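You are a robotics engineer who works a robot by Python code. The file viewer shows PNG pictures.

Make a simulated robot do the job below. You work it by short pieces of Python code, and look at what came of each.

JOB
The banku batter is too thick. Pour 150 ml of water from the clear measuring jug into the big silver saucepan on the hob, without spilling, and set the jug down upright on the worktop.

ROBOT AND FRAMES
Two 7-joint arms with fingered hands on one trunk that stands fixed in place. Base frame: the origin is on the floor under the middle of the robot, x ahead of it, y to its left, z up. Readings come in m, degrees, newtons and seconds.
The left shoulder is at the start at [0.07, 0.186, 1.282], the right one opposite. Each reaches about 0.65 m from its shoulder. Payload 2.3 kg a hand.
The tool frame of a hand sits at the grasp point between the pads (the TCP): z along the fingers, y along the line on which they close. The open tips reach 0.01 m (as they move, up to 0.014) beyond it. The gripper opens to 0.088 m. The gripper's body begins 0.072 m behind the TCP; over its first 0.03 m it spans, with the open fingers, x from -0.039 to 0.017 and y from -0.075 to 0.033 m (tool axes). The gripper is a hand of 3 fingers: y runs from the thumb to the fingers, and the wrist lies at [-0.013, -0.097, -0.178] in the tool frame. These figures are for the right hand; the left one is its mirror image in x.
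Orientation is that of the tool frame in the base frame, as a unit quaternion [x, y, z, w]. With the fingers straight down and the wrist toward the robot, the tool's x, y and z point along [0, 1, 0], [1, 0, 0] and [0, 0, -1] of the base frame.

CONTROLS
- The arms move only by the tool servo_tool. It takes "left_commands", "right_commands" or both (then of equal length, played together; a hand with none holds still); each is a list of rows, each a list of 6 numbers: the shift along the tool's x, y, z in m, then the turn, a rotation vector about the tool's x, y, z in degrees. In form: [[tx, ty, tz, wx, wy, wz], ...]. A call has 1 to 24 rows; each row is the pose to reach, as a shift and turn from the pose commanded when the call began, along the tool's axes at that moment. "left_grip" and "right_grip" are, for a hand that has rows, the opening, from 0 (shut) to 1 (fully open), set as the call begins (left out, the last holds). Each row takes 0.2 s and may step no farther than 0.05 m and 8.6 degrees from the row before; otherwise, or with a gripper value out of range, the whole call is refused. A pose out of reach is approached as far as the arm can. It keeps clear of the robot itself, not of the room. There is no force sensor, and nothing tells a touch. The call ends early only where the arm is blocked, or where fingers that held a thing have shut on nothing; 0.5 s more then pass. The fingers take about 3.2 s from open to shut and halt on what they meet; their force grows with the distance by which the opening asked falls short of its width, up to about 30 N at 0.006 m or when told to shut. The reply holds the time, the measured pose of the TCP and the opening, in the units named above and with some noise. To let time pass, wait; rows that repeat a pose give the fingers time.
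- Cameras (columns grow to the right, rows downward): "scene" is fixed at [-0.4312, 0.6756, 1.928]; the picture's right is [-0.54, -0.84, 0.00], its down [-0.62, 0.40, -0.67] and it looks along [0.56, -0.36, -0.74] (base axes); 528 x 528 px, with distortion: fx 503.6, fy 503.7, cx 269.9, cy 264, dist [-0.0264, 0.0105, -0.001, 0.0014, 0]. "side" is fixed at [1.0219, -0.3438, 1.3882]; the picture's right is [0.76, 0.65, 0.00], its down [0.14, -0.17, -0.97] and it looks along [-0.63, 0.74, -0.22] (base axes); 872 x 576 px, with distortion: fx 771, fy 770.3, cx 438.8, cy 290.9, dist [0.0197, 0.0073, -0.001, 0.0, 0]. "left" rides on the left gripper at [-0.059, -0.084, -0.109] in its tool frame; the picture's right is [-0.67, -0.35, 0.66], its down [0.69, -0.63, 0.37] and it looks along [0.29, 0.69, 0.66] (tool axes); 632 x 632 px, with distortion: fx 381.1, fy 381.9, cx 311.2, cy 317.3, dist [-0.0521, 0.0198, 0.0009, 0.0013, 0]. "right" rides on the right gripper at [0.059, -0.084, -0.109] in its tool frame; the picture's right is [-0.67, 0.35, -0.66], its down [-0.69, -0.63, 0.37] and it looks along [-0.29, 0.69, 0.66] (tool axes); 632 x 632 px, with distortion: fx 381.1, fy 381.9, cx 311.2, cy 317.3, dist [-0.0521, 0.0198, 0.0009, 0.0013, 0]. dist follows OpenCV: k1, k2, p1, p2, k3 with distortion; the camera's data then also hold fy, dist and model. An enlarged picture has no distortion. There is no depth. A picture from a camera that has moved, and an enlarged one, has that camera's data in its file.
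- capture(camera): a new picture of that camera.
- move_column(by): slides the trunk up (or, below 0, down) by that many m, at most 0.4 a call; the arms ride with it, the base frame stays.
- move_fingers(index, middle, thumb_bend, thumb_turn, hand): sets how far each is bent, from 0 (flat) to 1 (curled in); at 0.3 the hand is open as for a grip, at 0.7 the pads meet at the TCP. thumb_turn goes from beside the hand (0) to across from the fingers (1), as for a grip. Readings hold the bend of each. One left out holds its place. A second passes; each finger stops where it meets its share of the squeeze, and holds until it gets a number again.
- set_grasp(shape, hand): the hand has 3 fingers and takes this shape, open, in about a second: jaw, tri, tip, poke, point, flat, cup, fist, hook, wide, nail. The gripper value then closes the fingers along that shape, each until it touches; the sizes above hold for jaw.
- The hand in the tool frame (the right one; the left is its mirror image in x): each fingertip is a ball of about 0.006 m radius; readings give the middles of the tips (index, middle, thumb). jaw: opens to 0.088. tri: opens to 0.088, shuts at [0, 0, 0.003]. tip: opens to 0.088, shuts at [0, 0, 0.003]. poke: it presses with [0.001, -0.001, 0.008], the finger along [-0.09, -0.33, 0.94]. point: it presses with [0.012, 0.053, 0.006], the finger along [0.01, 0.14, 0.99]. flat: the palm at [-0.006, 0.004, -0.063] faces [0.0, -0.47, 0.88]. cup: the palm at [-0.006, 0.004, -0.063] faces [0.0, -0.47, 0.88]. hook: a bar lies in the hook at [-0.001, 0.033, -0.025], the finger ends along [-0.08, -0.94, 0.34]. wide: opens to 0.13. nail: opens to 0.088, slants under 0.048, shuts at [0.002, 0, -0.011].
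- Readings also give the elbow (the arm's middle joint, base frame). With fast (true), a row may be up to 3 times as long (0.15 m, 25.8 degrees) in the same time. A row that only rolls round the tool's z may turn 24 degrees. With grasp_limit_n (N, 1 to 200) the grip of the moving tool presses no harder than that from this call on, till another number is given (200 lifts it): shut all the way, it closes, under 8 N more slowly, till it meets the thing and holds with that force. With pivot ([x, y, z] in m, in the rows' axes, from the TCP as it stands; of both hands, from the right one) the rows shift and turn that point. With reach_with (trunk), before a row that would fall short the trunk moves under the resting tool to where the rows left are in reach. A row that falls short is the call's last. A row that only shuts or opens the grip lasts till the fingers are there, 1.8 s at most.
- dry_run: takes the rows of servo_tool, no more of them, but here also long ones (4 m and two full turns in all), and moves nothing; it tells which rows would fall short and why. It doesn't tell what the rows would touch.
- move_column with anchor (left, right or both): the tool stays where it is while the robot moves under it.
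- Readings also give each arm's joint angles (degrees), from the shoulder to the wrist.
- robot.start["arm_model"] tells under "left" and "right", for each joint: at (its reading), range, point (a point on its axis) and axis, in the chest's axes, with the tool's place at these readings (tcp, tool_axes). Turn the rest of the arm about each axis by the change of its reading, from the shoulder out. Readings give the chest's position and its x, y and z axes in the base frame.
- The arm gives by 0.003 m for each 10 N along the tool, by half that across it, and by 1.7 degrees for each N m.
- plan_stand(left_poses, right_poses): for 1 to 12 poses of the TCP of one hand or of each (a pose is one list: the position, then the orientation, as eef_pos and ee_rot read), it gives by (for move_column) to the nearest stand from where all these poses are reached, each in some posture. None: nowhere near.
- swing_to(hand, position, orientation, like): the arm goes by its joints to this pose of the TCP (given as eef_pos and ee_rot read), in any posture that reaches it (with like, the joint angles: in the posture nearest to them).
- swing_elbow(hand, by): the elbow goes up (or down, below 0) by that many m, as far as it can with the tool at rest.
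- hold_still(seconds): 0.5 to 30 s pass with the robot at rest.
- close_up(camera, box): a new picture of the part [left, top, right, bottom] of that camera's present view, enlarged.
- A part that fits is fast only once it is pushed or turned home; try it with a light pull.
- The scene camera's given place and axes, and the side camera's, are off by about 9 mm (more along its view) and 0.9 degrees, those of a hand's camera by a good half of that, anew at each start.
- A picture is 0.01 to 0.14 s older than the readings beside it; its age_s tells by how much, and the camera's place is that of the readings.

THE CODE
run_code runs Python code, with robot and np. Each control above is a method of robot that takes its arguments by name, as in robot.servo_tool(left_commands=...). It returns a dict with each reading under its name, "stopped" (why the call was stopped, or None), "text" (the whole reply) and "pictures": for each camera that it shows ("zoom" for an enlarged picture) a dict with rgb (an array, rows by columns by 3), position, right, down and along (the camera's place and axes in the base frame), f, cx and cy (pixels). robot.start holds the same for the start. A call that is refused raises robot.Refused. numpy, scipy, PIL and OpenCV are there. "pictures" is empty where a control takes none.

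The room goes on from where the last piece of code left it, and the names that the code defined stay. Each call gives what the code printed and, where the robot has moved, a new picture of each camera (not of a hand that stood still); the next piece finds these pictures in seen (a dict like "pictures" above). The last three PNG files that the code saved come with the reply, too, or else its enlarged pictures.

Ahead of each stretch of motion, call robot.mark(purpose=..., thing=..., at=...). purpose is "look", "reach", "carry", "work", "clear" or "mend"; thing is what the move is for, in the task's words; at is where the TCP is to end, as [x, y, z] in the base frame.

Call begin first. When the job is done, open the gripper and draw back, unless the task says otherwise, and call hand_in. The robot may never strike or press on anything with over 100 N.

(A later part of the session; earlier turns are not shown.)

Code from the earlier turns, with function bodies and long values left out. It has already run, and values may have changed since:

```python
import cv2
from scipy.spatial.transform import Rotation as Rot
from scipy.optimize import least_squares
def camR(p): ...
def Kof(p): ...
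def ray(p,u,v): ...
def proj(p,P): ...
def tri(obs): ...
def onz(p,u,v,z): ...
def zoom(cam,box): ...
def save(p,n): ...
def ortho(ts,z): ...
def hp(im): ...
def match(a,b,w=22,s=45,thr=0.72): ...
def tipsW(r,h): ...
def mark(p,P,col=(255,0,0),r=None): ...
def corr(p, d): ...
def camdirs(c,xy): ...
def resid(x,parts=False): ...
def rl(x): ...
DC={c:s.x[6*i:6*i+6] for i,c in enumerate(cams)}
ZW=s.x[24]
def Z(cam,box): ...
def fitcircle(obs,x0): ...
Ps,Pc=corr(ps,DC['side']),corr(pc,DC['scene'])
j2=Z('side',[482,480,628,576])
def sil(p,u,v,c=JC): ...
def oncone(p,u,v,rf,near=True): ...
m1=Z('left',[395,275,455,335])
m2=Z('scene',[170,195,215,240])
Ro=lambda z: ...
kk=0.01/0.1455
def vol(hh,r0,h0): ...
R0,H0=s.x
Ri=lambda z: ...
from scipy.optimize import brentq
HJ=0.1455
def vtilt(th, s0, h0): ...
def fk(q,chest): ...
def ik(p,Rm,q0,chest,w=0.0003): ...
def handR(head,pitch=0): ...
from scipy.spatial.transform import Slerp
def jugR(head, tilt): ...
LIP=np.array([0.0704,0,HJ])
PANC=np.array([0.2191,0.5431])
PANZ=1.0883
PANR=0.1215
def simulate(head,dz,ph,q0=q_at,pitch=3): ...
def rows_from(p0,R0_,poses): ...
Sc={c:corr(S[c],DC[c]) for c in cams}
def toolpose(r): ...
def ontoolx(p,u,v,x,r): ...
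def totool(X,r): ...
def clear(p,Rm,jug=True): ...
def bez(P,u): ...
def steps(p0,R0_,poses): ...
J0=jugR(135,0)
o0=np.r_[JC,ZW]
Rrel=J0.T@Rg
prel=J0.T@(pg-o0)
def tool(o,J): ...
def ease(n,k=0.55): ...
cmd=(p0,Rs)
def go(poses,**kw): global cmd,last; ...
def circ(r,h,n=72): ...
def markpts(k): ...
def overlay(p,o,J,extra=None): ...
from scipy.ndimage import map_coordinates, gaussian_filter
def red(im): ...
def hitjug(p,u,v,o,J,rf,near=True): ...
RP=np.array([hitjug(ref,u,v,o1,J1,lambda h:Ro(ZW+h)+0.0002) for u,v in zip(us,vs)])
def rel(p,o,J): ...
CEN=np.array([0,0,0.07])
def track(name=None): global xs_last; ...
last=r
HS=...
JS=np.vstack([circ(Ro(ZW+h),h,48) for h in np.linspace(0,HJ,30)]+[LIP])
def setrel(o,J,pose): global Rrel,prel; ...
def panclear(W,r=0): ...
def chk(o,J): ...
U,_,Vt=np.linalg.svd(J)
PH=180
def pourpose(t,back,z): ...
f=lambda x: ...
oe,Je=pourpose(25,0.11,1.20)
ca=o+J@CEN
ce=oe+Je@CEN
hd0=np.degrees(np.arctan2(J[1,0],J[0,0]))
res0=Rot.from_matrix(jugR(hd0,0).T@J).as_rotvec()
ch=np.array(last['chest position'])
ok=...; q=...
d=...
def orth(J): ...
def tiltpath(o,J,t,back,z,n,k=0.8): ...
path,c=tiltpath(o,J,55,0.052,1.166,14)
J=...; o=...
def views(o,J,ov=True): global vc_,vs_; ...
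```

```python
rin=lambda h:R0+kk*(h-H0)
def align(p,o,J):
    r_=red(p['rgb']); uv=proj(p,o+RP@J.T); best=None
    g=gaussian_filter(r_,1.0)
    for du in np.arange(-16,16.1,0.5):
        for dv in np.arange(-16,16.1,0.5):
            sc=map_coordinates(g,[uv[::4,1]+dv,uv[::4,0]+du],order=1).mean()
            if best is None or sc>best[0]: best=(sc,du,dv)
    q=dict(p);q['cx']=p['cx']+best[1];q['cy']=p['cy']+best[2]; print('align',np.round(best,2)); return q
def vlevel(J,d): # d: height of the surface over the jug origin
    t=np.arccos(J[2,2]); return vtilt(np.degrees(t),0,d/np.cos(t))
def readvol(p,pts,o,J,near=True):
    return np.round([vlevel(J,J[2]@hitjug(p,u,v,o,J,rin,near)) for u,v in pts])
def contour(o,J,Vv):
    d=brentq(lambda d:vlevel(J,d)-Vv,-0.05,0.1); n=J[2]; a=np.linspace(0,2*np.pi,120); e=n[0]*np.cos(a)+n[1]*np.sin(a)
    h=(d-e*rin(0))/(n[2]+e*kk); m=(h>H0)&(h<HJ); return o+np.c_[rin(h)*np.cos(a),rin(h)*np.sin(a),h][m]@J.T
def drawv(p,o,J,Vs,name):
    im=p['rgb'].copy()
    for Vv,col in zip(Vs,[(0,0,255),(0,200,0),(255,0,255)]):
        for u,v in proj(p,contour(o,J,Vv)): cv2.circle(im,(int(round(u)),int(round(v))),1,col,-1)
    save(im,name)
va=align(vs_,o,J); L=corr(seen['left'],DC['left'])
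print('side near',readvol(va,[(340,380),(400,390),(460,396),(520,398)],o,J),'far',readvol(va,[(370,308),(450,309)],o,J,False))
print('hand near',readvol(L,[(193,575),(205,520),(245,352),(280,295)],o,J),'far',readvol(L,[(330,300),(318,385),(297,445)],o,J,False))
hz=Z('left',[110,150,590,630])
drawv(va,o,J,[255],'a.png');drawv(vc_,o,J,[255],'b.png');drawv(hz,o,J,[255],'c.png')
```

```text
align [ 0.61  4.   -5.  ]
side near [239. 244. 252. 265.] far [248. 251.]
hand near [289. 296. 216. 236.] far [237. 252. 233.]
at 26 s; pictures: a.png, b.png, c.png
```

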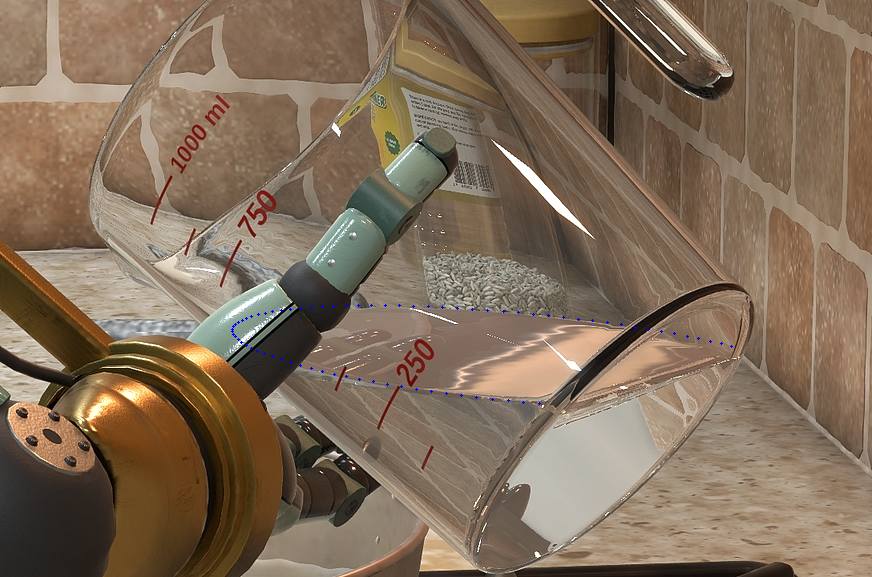

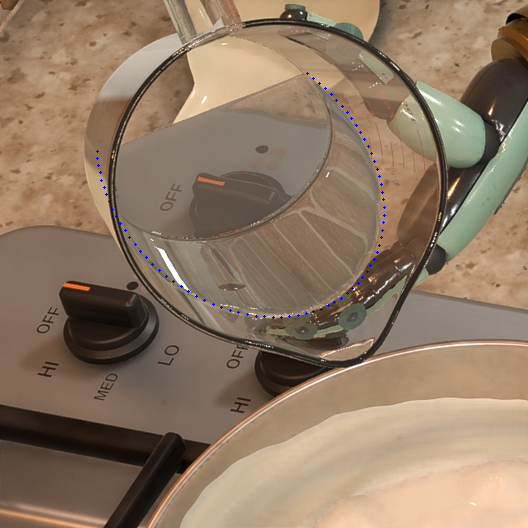

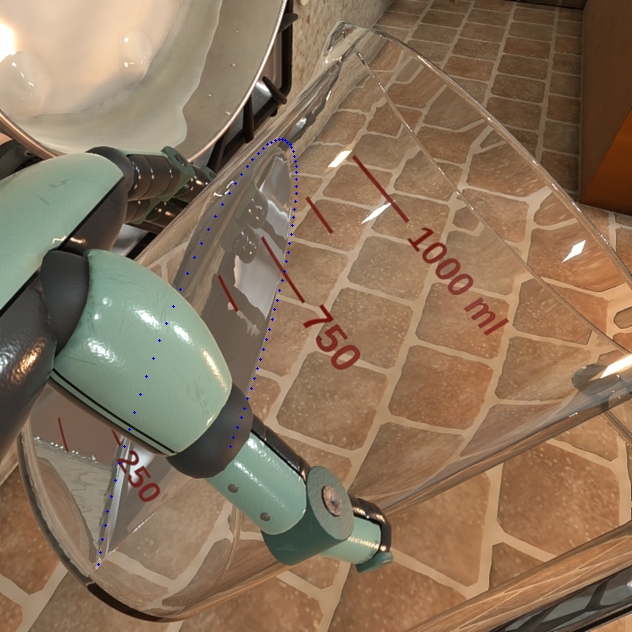

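```python
path,c=tiltpath(o,J,66,0.048,1.151,16,0.6)
if c>0.012:
    robot.mark(purpose='work',thing='pour 150 ml of water from the jug into the saucepan',at=[float(v) for v in path[-1][0]])
    r=go(path)
    first=Z('left',[0,0,632,632])
    o,J=track()
def look(Vs):
    global va,hz
    views(o,J,False); hz=Z('left',[110,110,590,590]); va=align(vs_,o,J)
    drawv(va,o,J,Vs,'a.png');drawv(vc_,o,J,Vs,'b.png');drawv(hz,o,J,Vs,'c.png')
look([250,175,100]); save(first,'first.png')
look([250,175,100])
```

```text
min clearance [0.039 0.017]
t 29.6 stopped None pos [0.3614 0.5373 1.1819] err [-0.0024  0.0017 -0.    ] [-0.27 -0.12  0.02] w 0.1053 
 q [143.9, 15.3, -20.6, 84.5, 85.2, 72.5, 103.8] elbow [0.2171, 0.2558, 1.2677] chest [0.0054, 0.0015, 1.1031] 
 bend [0.26, 0.26, 0.0, 1.0] [[-0.0038, 0.0573, -0.004], [0.0098, 0.0558, 0.0008], [0.0005, -0.0589, -0.0043]]
slip mm [-5.6  1.  -2.1] deg [ 5.22 -3.44 -2.78] score 0.84 | tilt 66.66 side lean 0.12 lip [0.2661 0.5429 1.1495]
align [ 0.6  3.  -9.5]
align [  0.54   4.   -10.5 ]
at 33 s; pictures: scene, left, side, a.png, b.png, c.png
```

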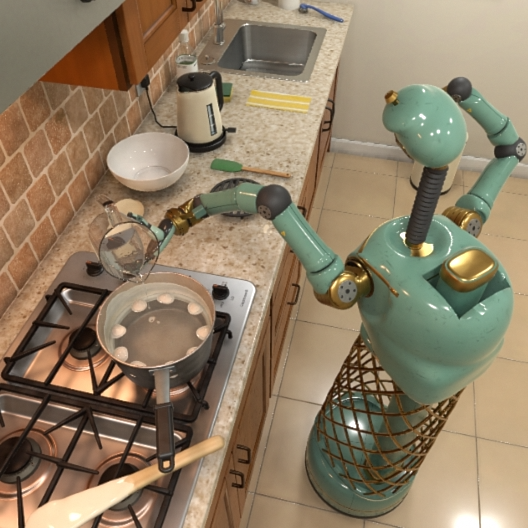

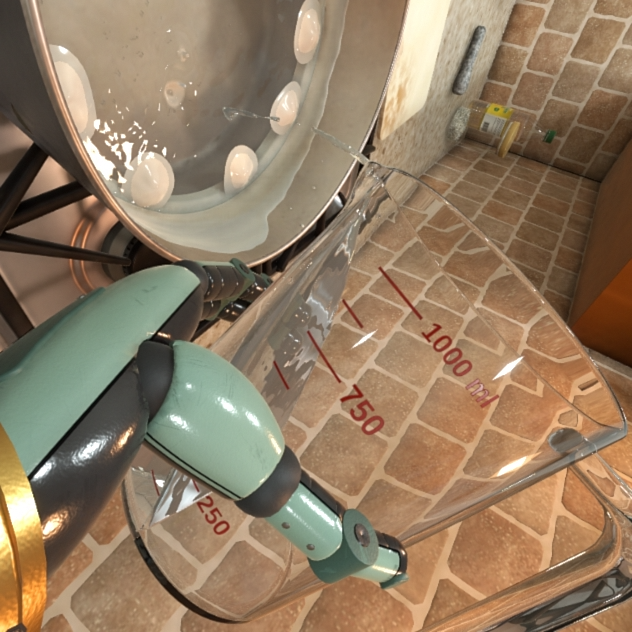

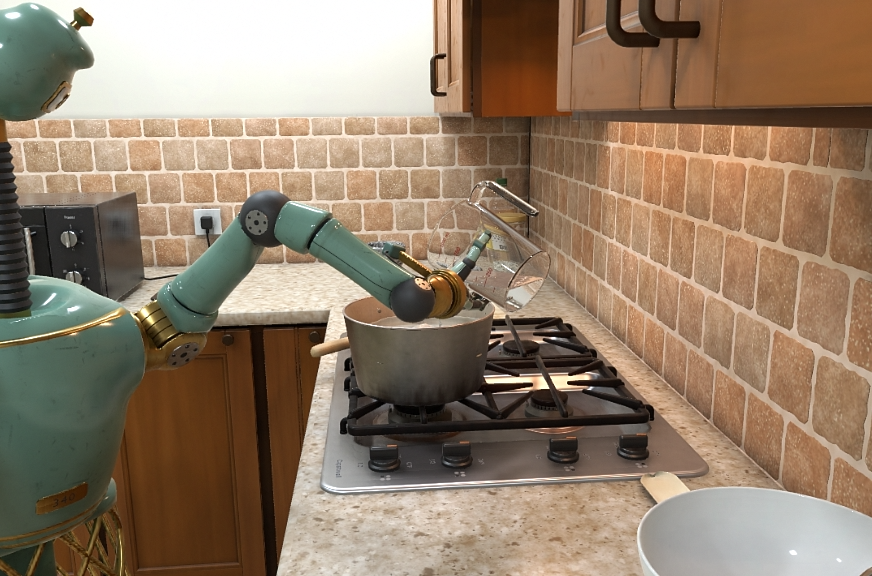

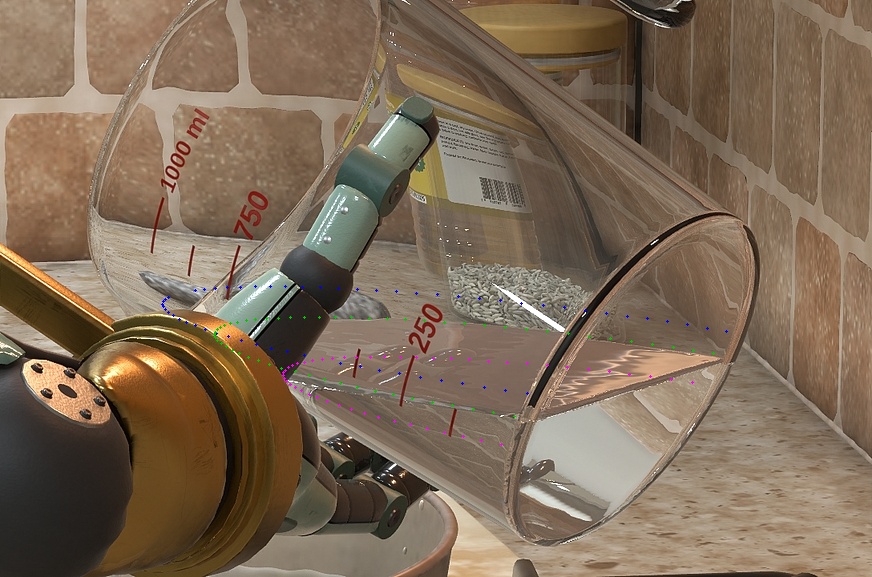

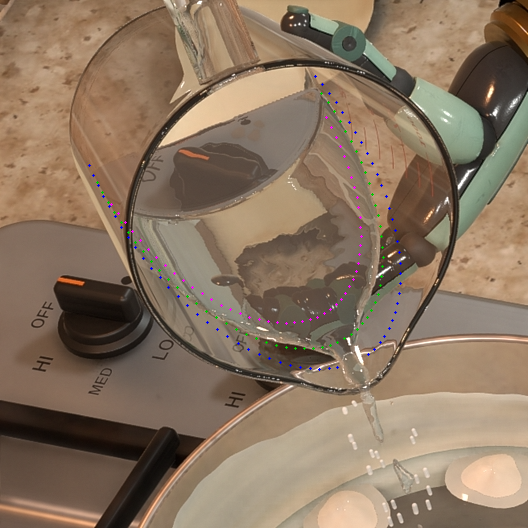

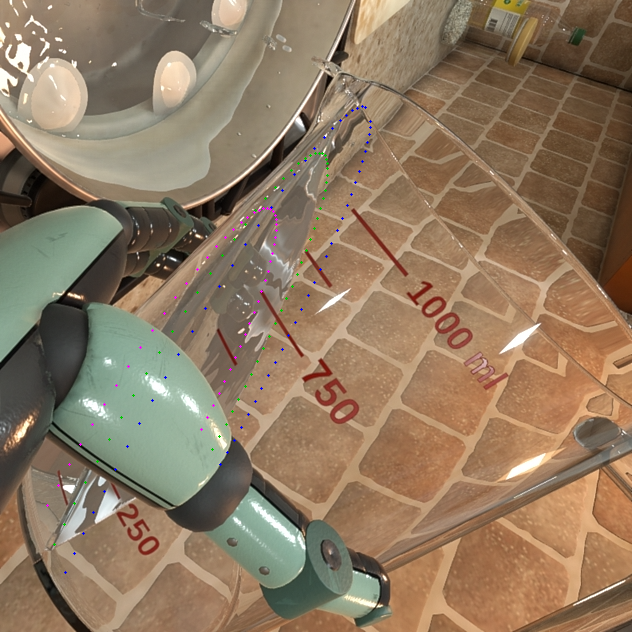

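```python
def look(Vs):
    global va,hz,o,J
    views(o,J,False); hz=Z('left',[110,60,590,540]); o,J=track(); va=align(vs_,o,J)
    drawv(va,o,J,Vs,'a.png');drawv(vc_,o,J,Vs,'b.png');drawv(hz,o,J,Vs,'c.png')
print('before: near',readvol(va,[(320,391),(400,404),(460,412),(515,416)],o,J),'far',readvol(va,[(350,320),(400,320)],o,J,False))
look([175,140,100])
print(robot.capture(camera='left')['text'])
```

```text
before: near [129. 150. 161. 175.] far [169. 173.]
slip mm [-5.5  1.  -2.3] deg [ 5.17 -3.8  -2.7 ] score 0.85 | tilt 66.27 side lean 0.18 lip [0.2661 0.5425 1.1501]
align [ 0.6  2.5 -9.5]
taken
at 38 s; pictures: a.png, b.png, c.png
```

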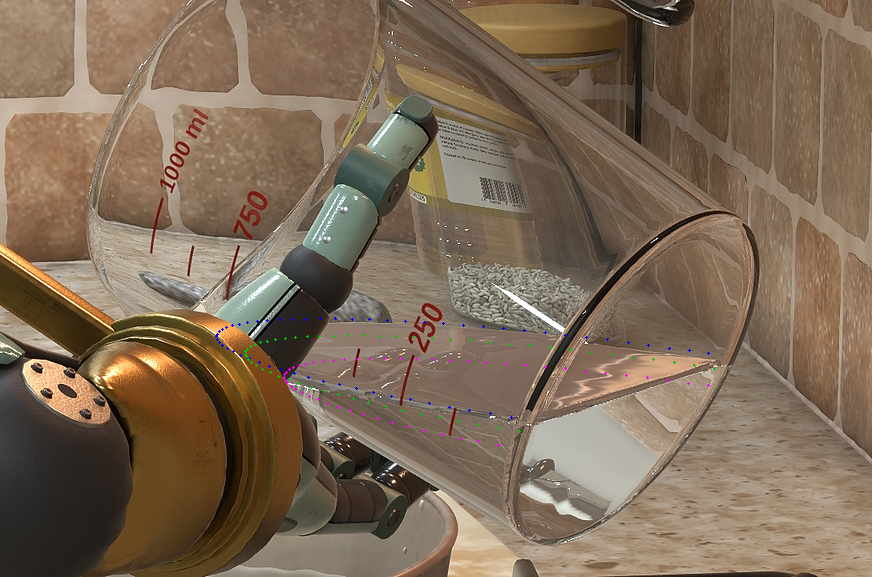

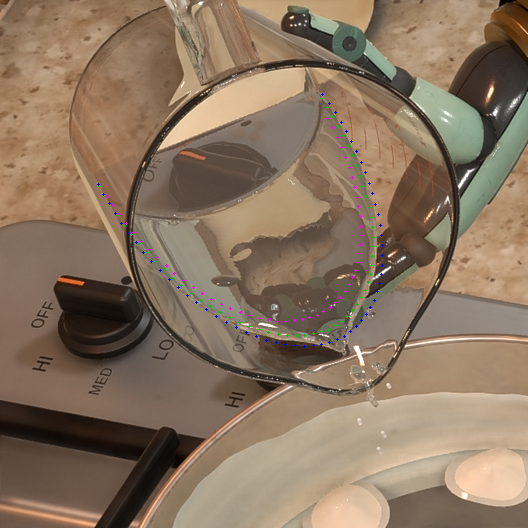

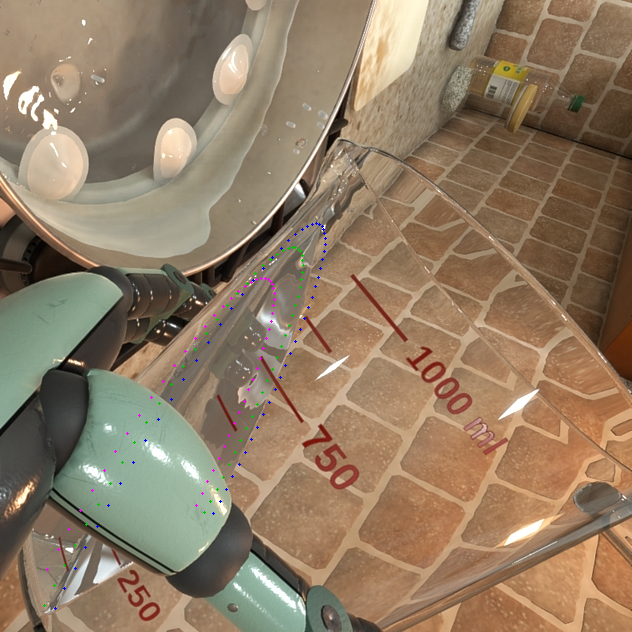

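```python
def vcap(t):
    hh=np.linspace(0.1075,HJ,12); return max(vtilt(t,rin(h)+0.0112*((h-0.1075)/0.038)**2,h) for h in hh)
print([(t,round(vcap(t))) for t in (65,66,67,68,69,70,71,72)])
print('now: near',readvol(va,[(400,405),(460,413),(515,418)],o,J),'far',readvol(va,[(350,323),(400,324),(480,330)],o,J,False))
def turn(dt,dz,n,k=0.6):
    lip=o+J@LIP; ax=jugR(PH,0)[:,1]; P=[]
    for u in ease(n,k):
        Q=Rot.from_rotvec(ax*np.radians(dt*u)).as_matrix(); P.append((lip+Q@(cmd[0]-lip)+[0,0,dz*u],Q@cmd[1]))
    return P
path=turn(3.7,-0.005,8)
robot.mark(purpose='work',thing='pour 150 ml of water from the jug into the saucepan',at=[float(v) for v in path[-1][0]])
r=go(path); r=robot.hold_still(seconds=2.0); print(r['t'])
look([130,100])
```

```text
[(65, 176), (66, 161), (67, 147), (68, 134), (69, 121), (70, 109), (71, 97), (72, 86)]
now: near [153. 162. 174.] far [166. 167. 166.]
t 40.0 stopped None pos [0.3595 0.5364 1.1826] err [-0.002   0.0008 -0.0006] [-0.32  0.09  0.01] w 0.1052 
 q [144.4, 15.5, -20.2, 84.4, 85.3, 72.4, 106.6] elbow [0.2142, 0.2559, 1.2673] chest [0.0063, 0.0008, 1.1027] 
 bend [0.26, 0.26, 0.0, 1.0] [[-0.0038, 0.0573, -0.004], [0.0098, 0.0558, 0.0008], [0.0005, -0.0589, -0.0043]]
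42.1
slip mm [-5.7  1.  -2.1] deg [ 4.96 -3.53 -2.8 ] score 0.82 | tilt 70.1 side lean -0.03 lip [0.2671 0.5407 1.1453]
align [ 0.57  4.5  -9.  ]
at 43 s; pictures: scene, left, side, a.png, b.png, c.png
```

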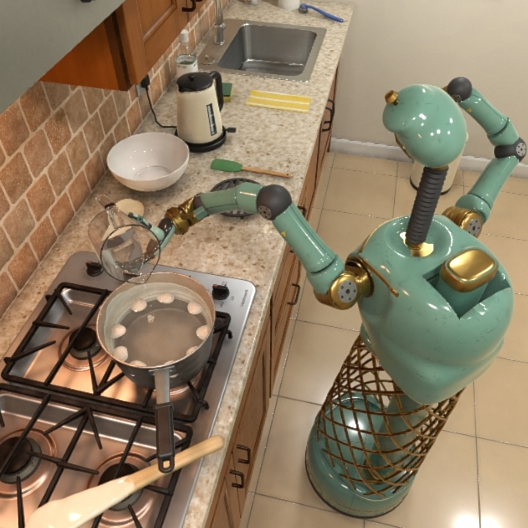

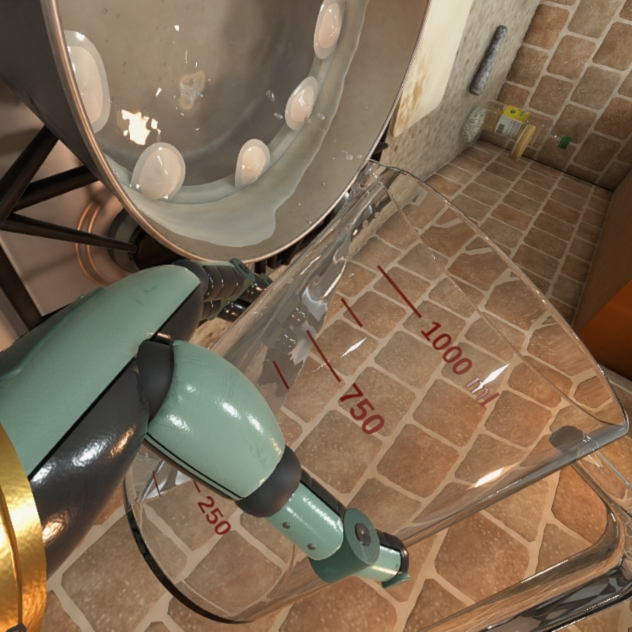

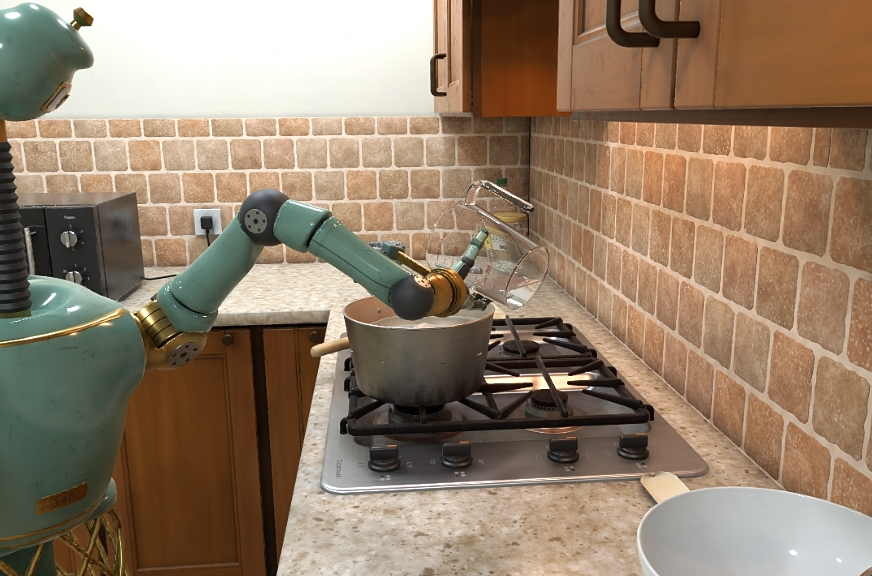

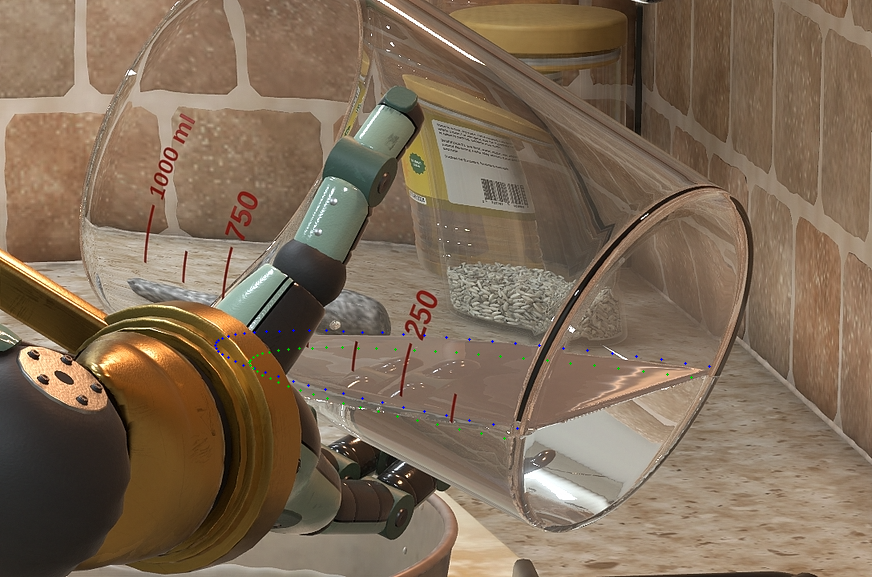

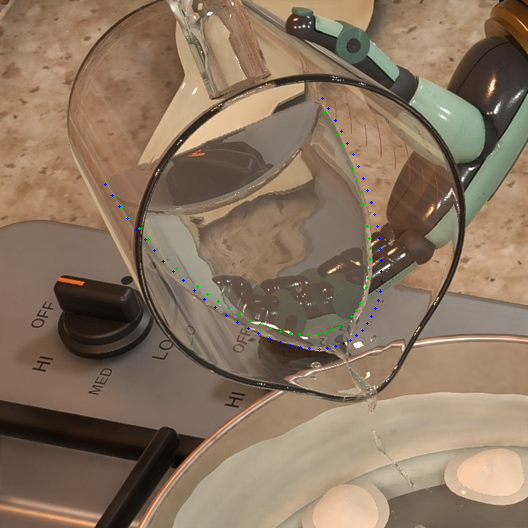

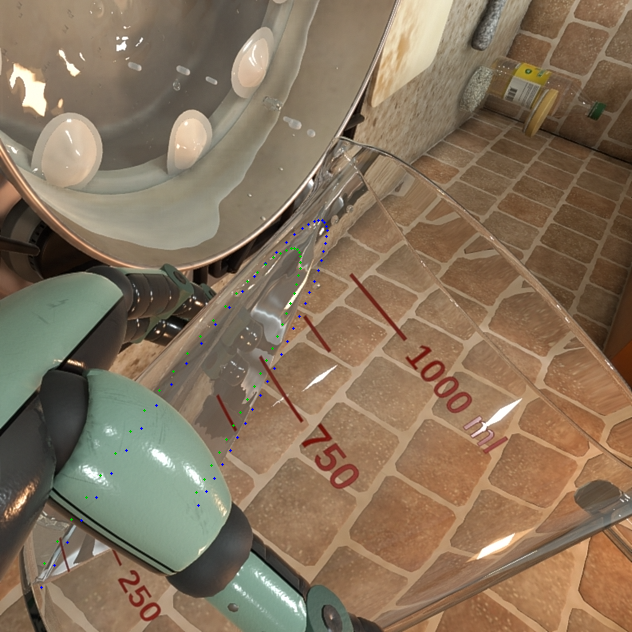

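```python
print('t42: near',readvol(va,[(350,406),(400,416),(460,424),(510,431)],o,J),'far',readvol(va,[(340,336),(400,337),(480,342)],o,J,False))
look([120,100])
save(cv2.resize(va['rgb'][290:470,270:740],None,fx=2,fy=2,interpolation=cv2.INTER_CUBIC),'c.png')
```

```text
t42: near [ 95. 101. 113. 119.] far [120. 123. 125.]
slip mm [-5.6  1.  -2.1] deg [ 4.95 -3.52 -2.75] score 0.82 | tilt 70.12 side lean 0.02 lip [0.2671 0.5406 1.1454]
align [ 0.57  4.   -9.  ]
at 46 s; pictures: a.png, b.png, c.png
```

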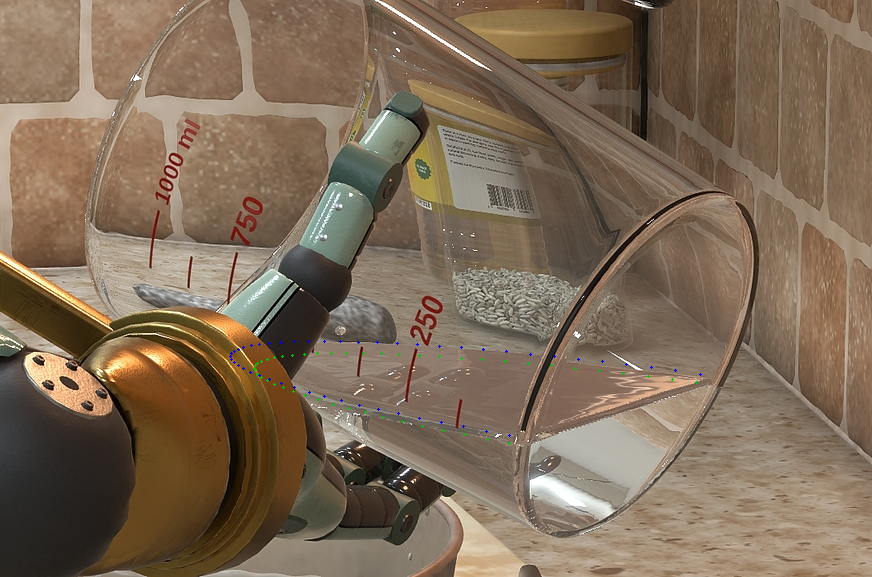

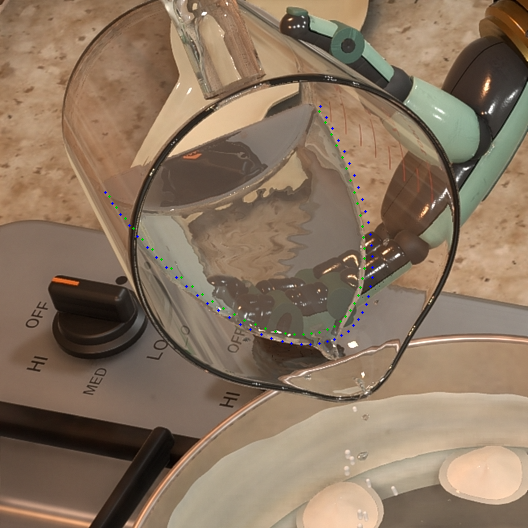

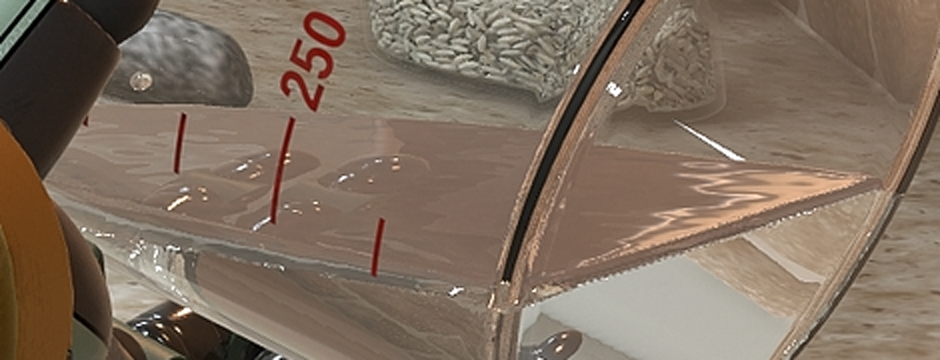

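```python
path=turn(1.15,0,3)
r=go(path); r=robot.hold_still(seconds=2.0)
Q=Rot.from_rotvec(jugR(PH,0)[:,1]*np.radians(1.15)).as_matrix(); lip=o+J@LIP; J=Q@J; o=lip-J@LIP
path,c=tiltpath(o,J,45,0.065,1.182,11)
if c>0.012:
    robot.mark(purpose='work',thing='stop pouring: tip the jug back over the saucepan',at=[float(v) for v in path[-1][0]])
    r=go(path); o,J=track()
look([115,100,85])
```

```text
t 49.5 stopped None pos [0.359  0.537  1.1849] err [-0.0018  0.0014 -0.0002] [-0.31  0.15 -0.04] w 0.1051 
 q [144.9, 15.5, -20.3, 84.6, 85.2, 72.3, 107.4] elbow [0.2123, 0.2574, 1.2683] chest [0.0062, 0.0007, 1.1028] 
 bend [0.26, 0.26, 0.0, 1.0] [[-0.0038, 0.0573, -0.004], [0.0098, 0.0558, 0.0008], [0.0005, -0.0589, -0.0043]]
min clearance [0.041 0.021]
t 54.2 stopped None pos [0.3833 0.5368 1.1756] err [-0.0022  0.0005 -0.0006] [-0.27 -0.16  0.15] w 0.1051 
 q [139.1, 14.8, -20.4, 81.2, 84.8, 73.7, 84.3] elbow [0.2299, 0.252, 1.2547] chest [0.0065, 0.0006, 1.1027] 
 bend [0.26, 0.26, 0.0, 1.0] [[-0.0038, 0.0573, -0.004], [0.0098, 0.0558, 0.0008], [0.0005, -0.0589, -0.0043]]
slip mm [-5.5  1.  -2.2] deg [ 5.3  -3.77 -2.63] score 0.89 | tilt 45.07 side lean 0.28 lip [0.2829 0.5429 1.1814]
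slip mm [-5.5  1.  -2.2] deg [ 5.28 -3.76 -2.61] score 0.89 | tilt 45.08 side lean 0.28 lip [0.2828 0.5429 1.1814]
align [ 0.64 10.   -5.5 ]
at 54 s; pictures: scene, left, side, a.png, b.png, c.png
```

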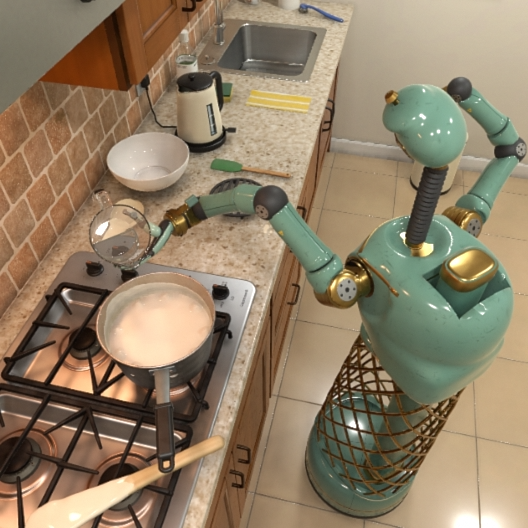

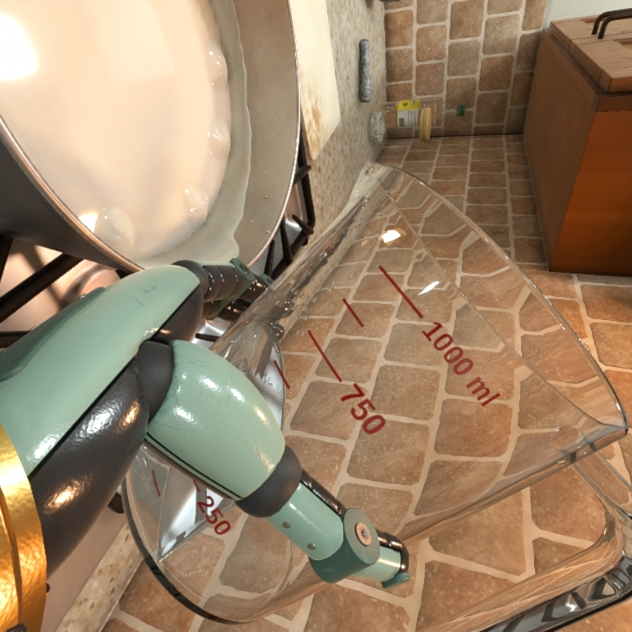

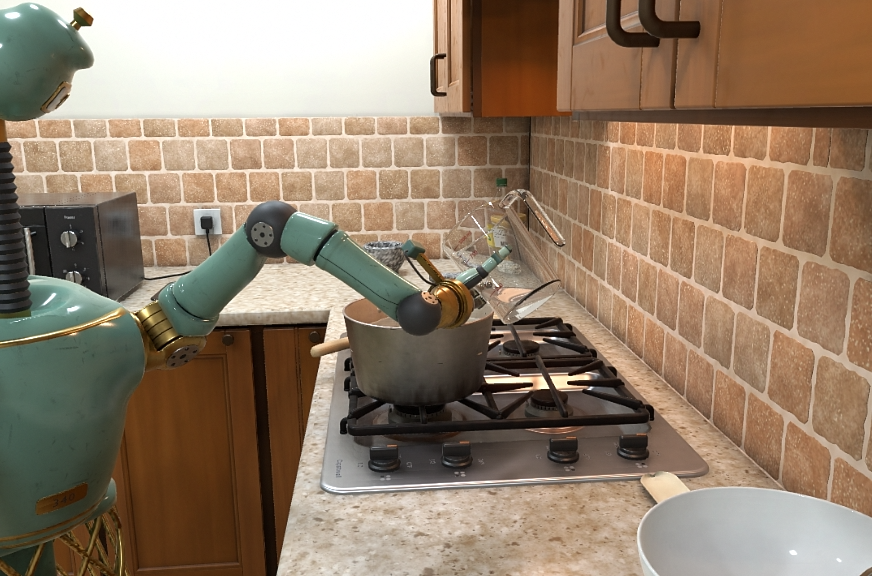

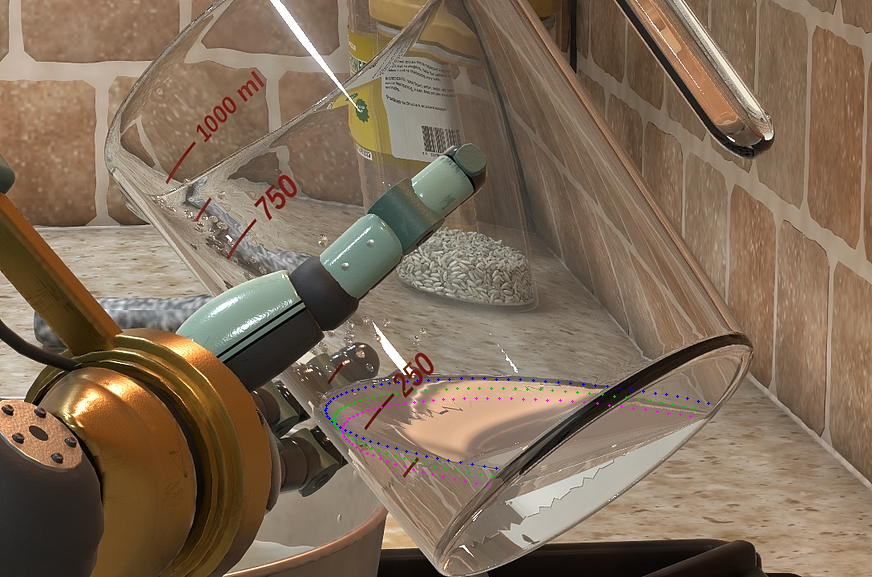

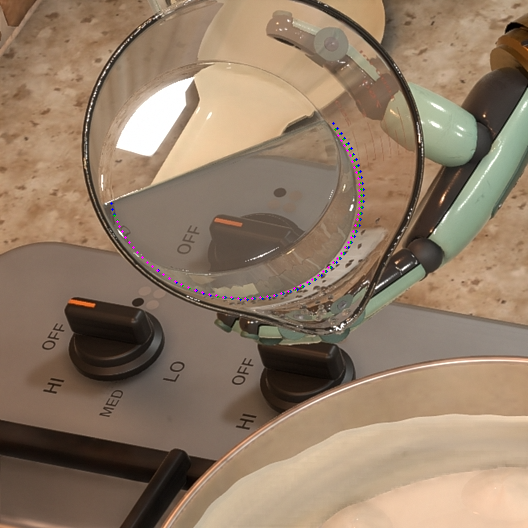

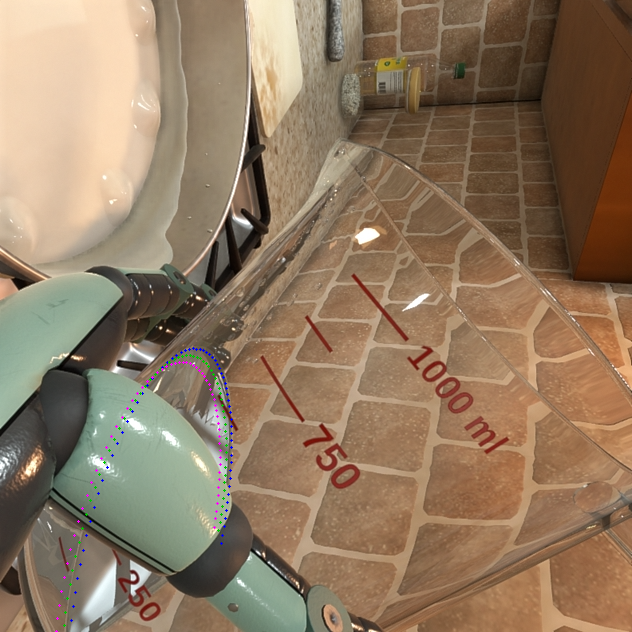

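```python
k1=Z('side',[478,268,570,329]); save(k1,'a.png')
k2=Z('side',[400,180,620,326]); save(overlay(k2,o,J),'b.png')
save(overlay(vc_,o,J),'c.png')
print(readvol(va,[(345,437),(380,453),(420,463),(470,471)],o,J),readvol(va,[(380,378),(450,376),(520,378)],o,J,False))
```

```text
[ 90.  96.  99. 103.] [125. 120. 118.]
at 54 s; pictures: a.png, b.png, c.png
```

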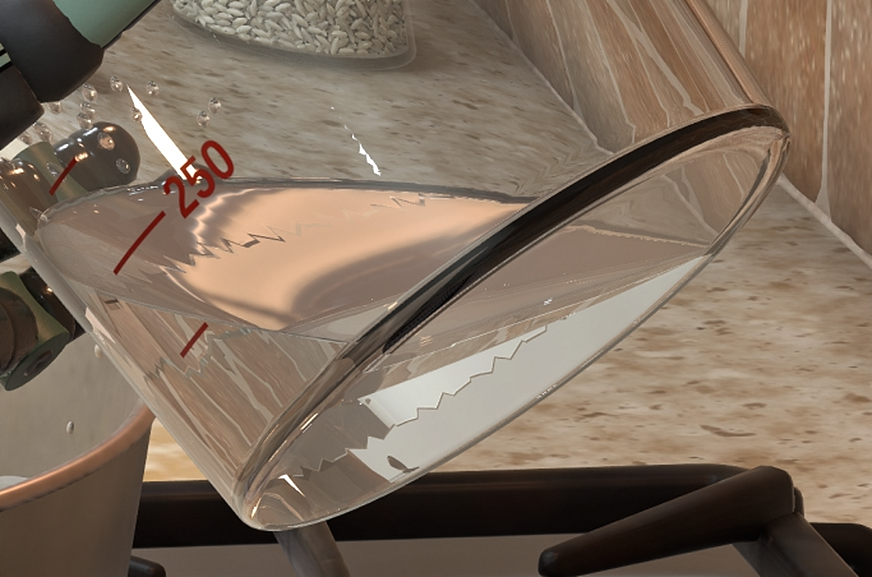

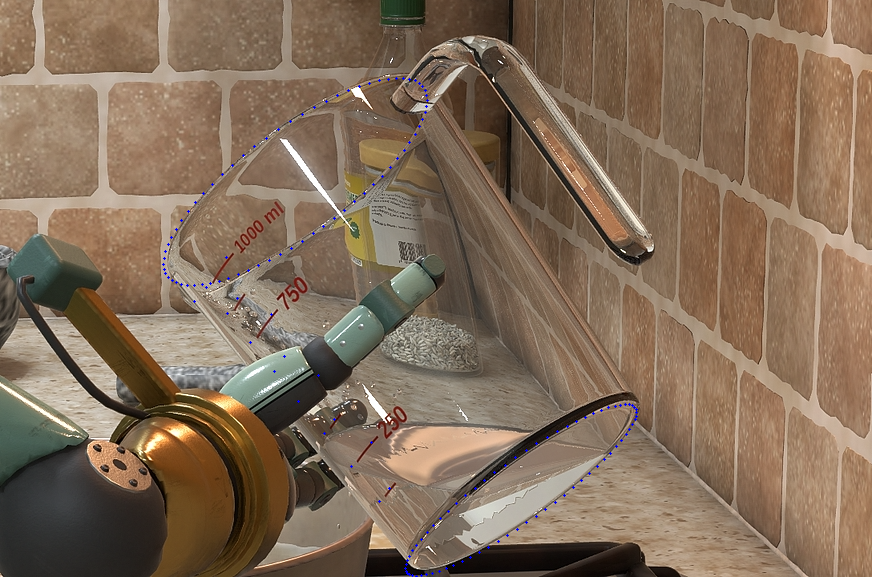

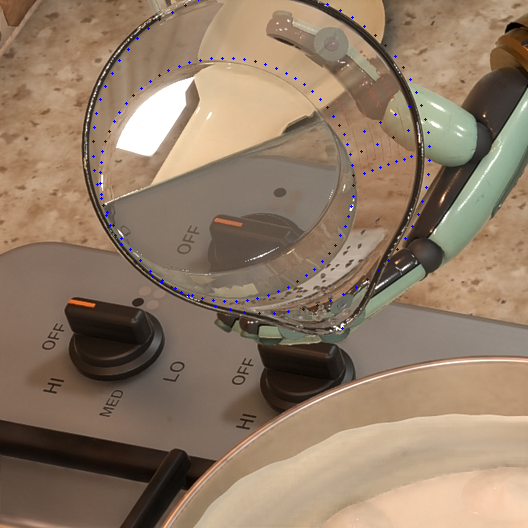

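```python
r=robot.hold_still(seconds=1.0); last=r
o,J=track()
k1=Z('side',[478,268,570,329]); save(k1,'a.png')
k3=Z('scene',[86,203,156,273]); save(k3,'b.png')
print([(s_,round(vtilt(45.08,s_,H0),1)) for s_ in (-0.002,-0.003,-0.004,-0.005,-0.006,-0.007)])
print([(h,round(vtilt(45.08,rin(h),h),1)) for h in (0.056,0.058,0.06,0.062,0.064)])
```

```text
slip mm [-5.5  1.  -2.2] deg [ 5.29 -3.76 -2.6 ] score 0.89 | tilt 45.18 side lean 0.31 lip [0.2827 0.5428 1.1812]
[(-0.002, np.float64(86.4)), (-0.003, np.float64(90.6)), (-0.004, np.float64(94.8)), (-0.005, np.float64(99.2)), (-0.006, np.float64(103.7)), (-0.007, np.float64(108.3))]
[(0.056, np.float64(83.7)), (0.058, np.float64(91.4)), (0.06, np.float64(99.5)), (0.062, np.float64(108.0)), (0.064, np.float64(116.8))]
at 55 s; pictures: scene, side, a.png, b.png
```

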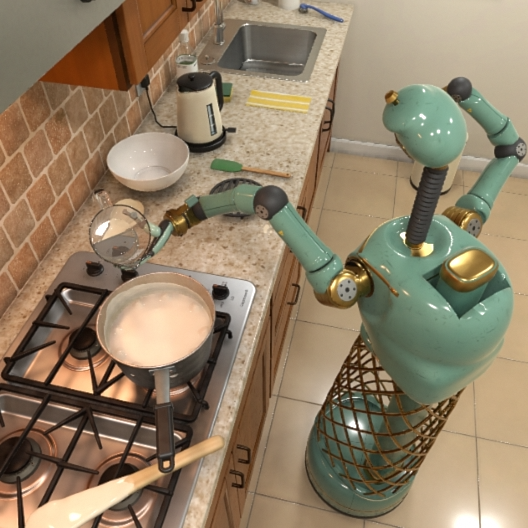

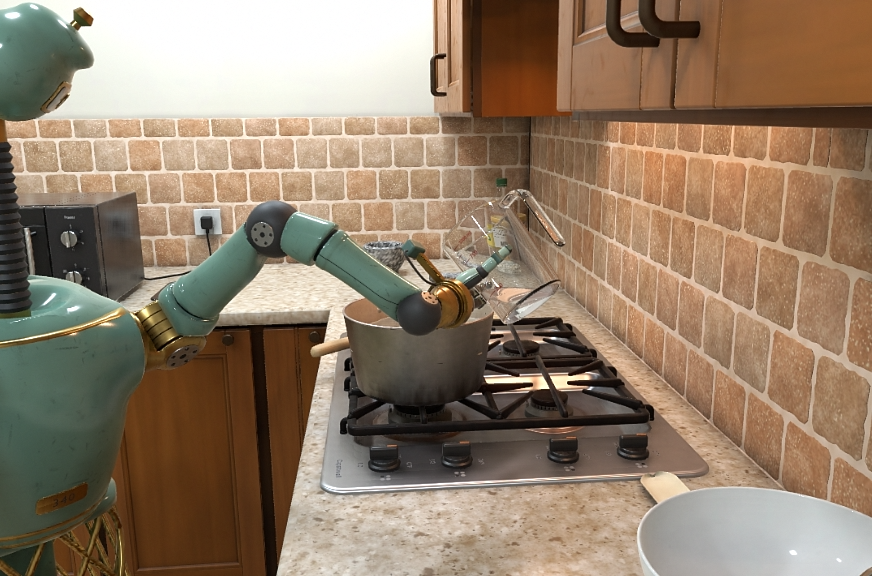

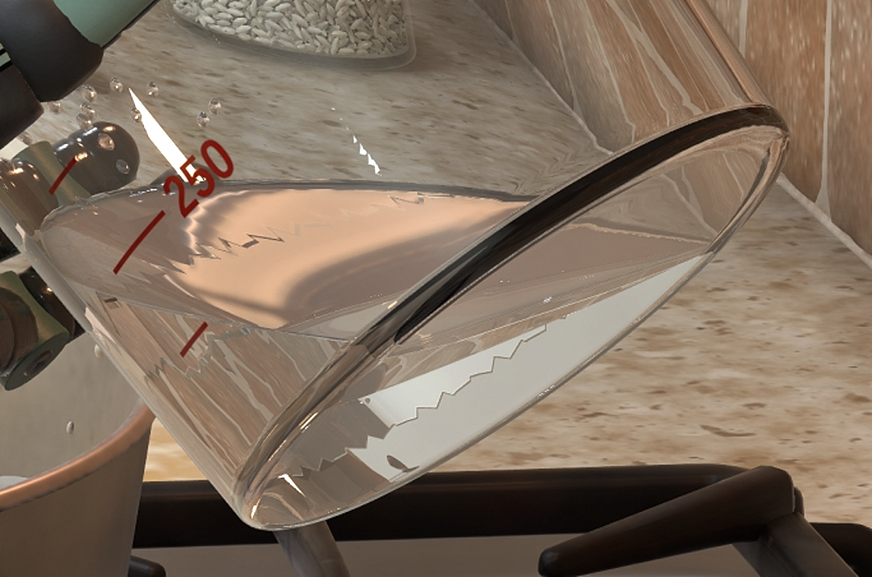

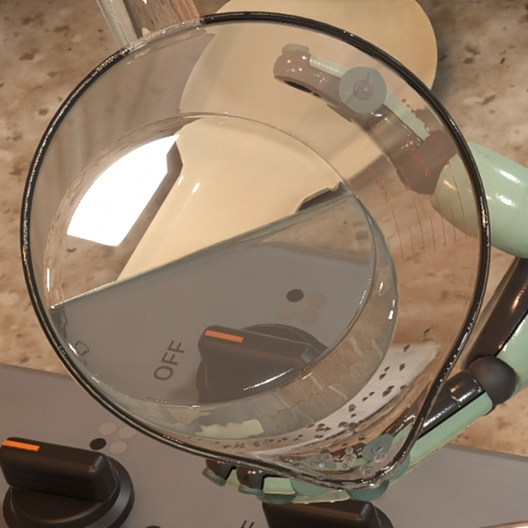

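```python
def onplane(p,u,v,o,J,h):
    oo=J.T@(p['position']-o); d=J.T@ray(p,u,v); return oo+d*(h-oo[2])/d[2]
def sild(p,u,v,o,J):
    oo=J.T@(p['position']-o); d=J.T@ray(p,u,v); t0=-(oo[:2]@d[:2])/(d[:2]@d[:2]); t=t0+np.linspace(-.03,.03,121); X=oo+t[:,None]*d
    return (np.linalg.norm(X[:,:2],axis=1)-Ro(ZW+X[:,2])).min()
def P_(x): return o+x[:3],orth(J)@Rot.from_rotvec(x[3:6]).as_matrix()
def sh(p,d): q=dict(p);q['cx']=p['cx']+d[0];q['cy']=p['cy']+d[1];return q
def f(x):
    oo,JJ=P_(x); k3s=sh(k3,x[6:8]*3500); e=[]
    for u,v in [(262,528),(330,519),(450,457),(560,385),(660,305),(740,222),(788,140)]:
        c=proj(k1,oo+circ(0.0500,0.0003,1440)@JJ.T); e.append(np.linalg.norm(c-[u,v],axis=1).min()/6800)
    for u,v in [(10,232),(100,342),(240,520),(700,10),(775,108)]: e.append(sild(k1,u,v,oo,JJ))
    e+=list(((proj(k1,oo+np.vstack([markpts(k) for k in (125,250,375)])@JJ.T)-[(206,324),(182,355),(164,212),(115,272),(75,159),(51,192)])/6800).ravel())
    e+=list(((proj(k2,oo+np.vstack([markpts(k) for k in (1000,750)])@JJ.T)-[(233,254),(213,278),(277,312),(258,335)])/2800).ravel())
    c=proj(k2,oo+circ(0.0593,HJ,1440)@JJ.T)
    for u,v in [(180,222),(230,165),(300,112),(380,77),(390,175),(330,225)]: e.append(np.linalg.norm(c-[u,v],axis=1).min()/2800)
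    for u,v in [(25,215),(50,115),(120,52),(250,16),(360,42),(450,120),(486,230),(470,320),(40,310),(100,400),(200,455)]: e.append(np.linalg.norm(onplane(k3s,u,v,oo,JJ,HJ)[:2])-0.0593)
    return np.r_[e,x[6:8]*0.3]*1000
s=least_squares(f,np.zeros(8),x_scale=[.001]*3+[.01]*3+[.001]*2,loss='soft_l1',f_scale=0.5); print(s.x[:3],np.degrees(s.x[3:6]),s.x[6:],np.round(s.fun,1))
oo,JJ=P_(s.x);k3s=sh(k3,s.x[6:8]*3500); print('tilt',np.degrees(np.arccos(JJ[2,2])),'lean',np.degrees(np.arcsin(JJ[2,1])))
print('near',readvol(k1,[(60,268),(120,300),(200,319),(270,330),(340,341)],oo,JJ),'far',readvol(k1,[(100,195),(230,181),(330,180),(450,186)],oo,JJ,False))
print('chord',[round(vlevel(JJ,JJ[2]@onplane(k3s,u,v,oo,JJ,H0))) for u,v in [(55,307),(200,252),(352,195)]],'side chord',[round(vlevel(JJ,JJ[2]@onplane(k1,u,v,oo,JJ,H0*0.6))) for u,v in [(420,338),(560,297),(700,250)]])
print('scene wall',readvol(k3s,[(385,240),(397,290),(388,350)],oo,JJ,False))
```

```text
[0.0003 0.0032 0.0011] [ 0.277  -0.0717  0.0845] [ 0.0008 -0.0002] [ 0.2  0.3  0.1  0.1  0.3  0.8  0.4 -0.4 -0.4  0.3 -1.6 -0.2 -0.1 -0.1 -0.1 -0.1 -0.2 -0.1 -0.1 -0.1 -0.2 -0.2 -0.2 -0.2 -0.1 -0.7 -0.2  1.2  0.  -1.3 -0.4
  0.5  1.1  0.7  0.7  0.2  1.1  0.8 -0.5  1.5  0.1 -0.4 -0.1  0.3  0.  -0.4 -0.7 -0.1  0.6  0.2 -0.1]
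tilt 45.10817173944709 lean 0.5734658591635676
near [ nan 103. 109. 113. 113.] far [121. 119. 119. 119.]
chord [110, 112, 112] side chord [96, 89, 91]
scene wall [115. 111. 122.]
at 55 s; pictures: none, as the robot has not moved
```

```python
def conehit(oo,d,rf,near):
    a0=rf(0.); k=(rf(0.1)-a0)/0.1
    A=d[0]**2+d[1]**2-(k*d[2])**2;B=2*(oo[0]*d[0]+oo[1]*d[1]-(a0+k*oo[2])*k*d[2]);C=oo[0]**2+oo[1]**2-(a0+k*oo[2])**2
    D=B*B-4*A*C
    X=oo+d*(-B+(-1 if near else 1)*np.sqrt(D if D>0 else np.nan))/(2*A); n=np.r_[X[:2]/np.linalg.norm(X[:2]),-k]; return X,n/np.linalg.norm(n)
def refr(d,n,eta):
    c=-d@n; k=1-eta*eta*(1-c*c); return eta*d+(eta*c-np.sqrt(k if k>0 else np.nan))*n
def trace(p,u,v,o,J,near,nn=1.49):
    oo=J.T@(p['position']-o); d=J.T@ray(p,u,v)
    X,n=conehit(oo,d,lambda h:Ro(ZW+h),True); d=refr(d,n,1/nn); X,n=conehit(X,d,rin,True)
    if near: return X
    d=refr(d,n,nn); return conehit(X,d,rin,False)[0]
def rv(p,pts,o,J,near):
    out=[]
    for u,v in pts:
        X=trace(p,u,v,o,J,near); out.append(vol(X[2],R0,H0) if J[2,2]>0.9999 else vlevel(J,J[2]@X))
    return np.round(out)
oj=o0+np.r_[0.0005*np.array(Sc['side']['right'][:2]),0]
print('start side near',rv(j2,[(200,325),(270,357),(350,378),(450,387),(650,344)],oj,J0,True),'far',rv(j2,[(300,115),(380,109),(460,114)],oj,J0,False))
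print('start hand near',rv(m1,[(446,262),(420,345),(385,408),(320,490),(230,556)],o0,J0,True),'scene near',rv(m2,[(290,345),(240,383),(170,408),(90,416),(20,408)],o0,J0,True),'far',rv(m2,[(130,139),(220,152)],o0,J0,False))
print('now near',rv(k1,[(60,268),(120,300),(200,319),(270,330),(340,341)],oo,JJ,True),'far',rv(k1,[(100,195),(230,181),(330,180),(450,186)],oo,JJ,False))
save(np.vstack([cv2.resize(k1['rgb'][150:370,20:520],None,fx=2,fy=2,interpolation=cv2.INTER_CUBIC),cv2.resize(j2['rgb'][90:410,130:630],None,fx=2,fy=2,interpolation=cv2.INTER_CUBIC)]),'a.png')
```

```text
start side near [249. 254. 256. 258. 254.] far [265. 262. 262.]
start hand near [267. 265. 265. 257. 254.] scene near [267. 259. 262. 265. 261.] far [265. 261.]
now near [132. 115. 115. 116. 115.] far [117. 117. 118. 119.]
at 55 s; pictures: a.png
```

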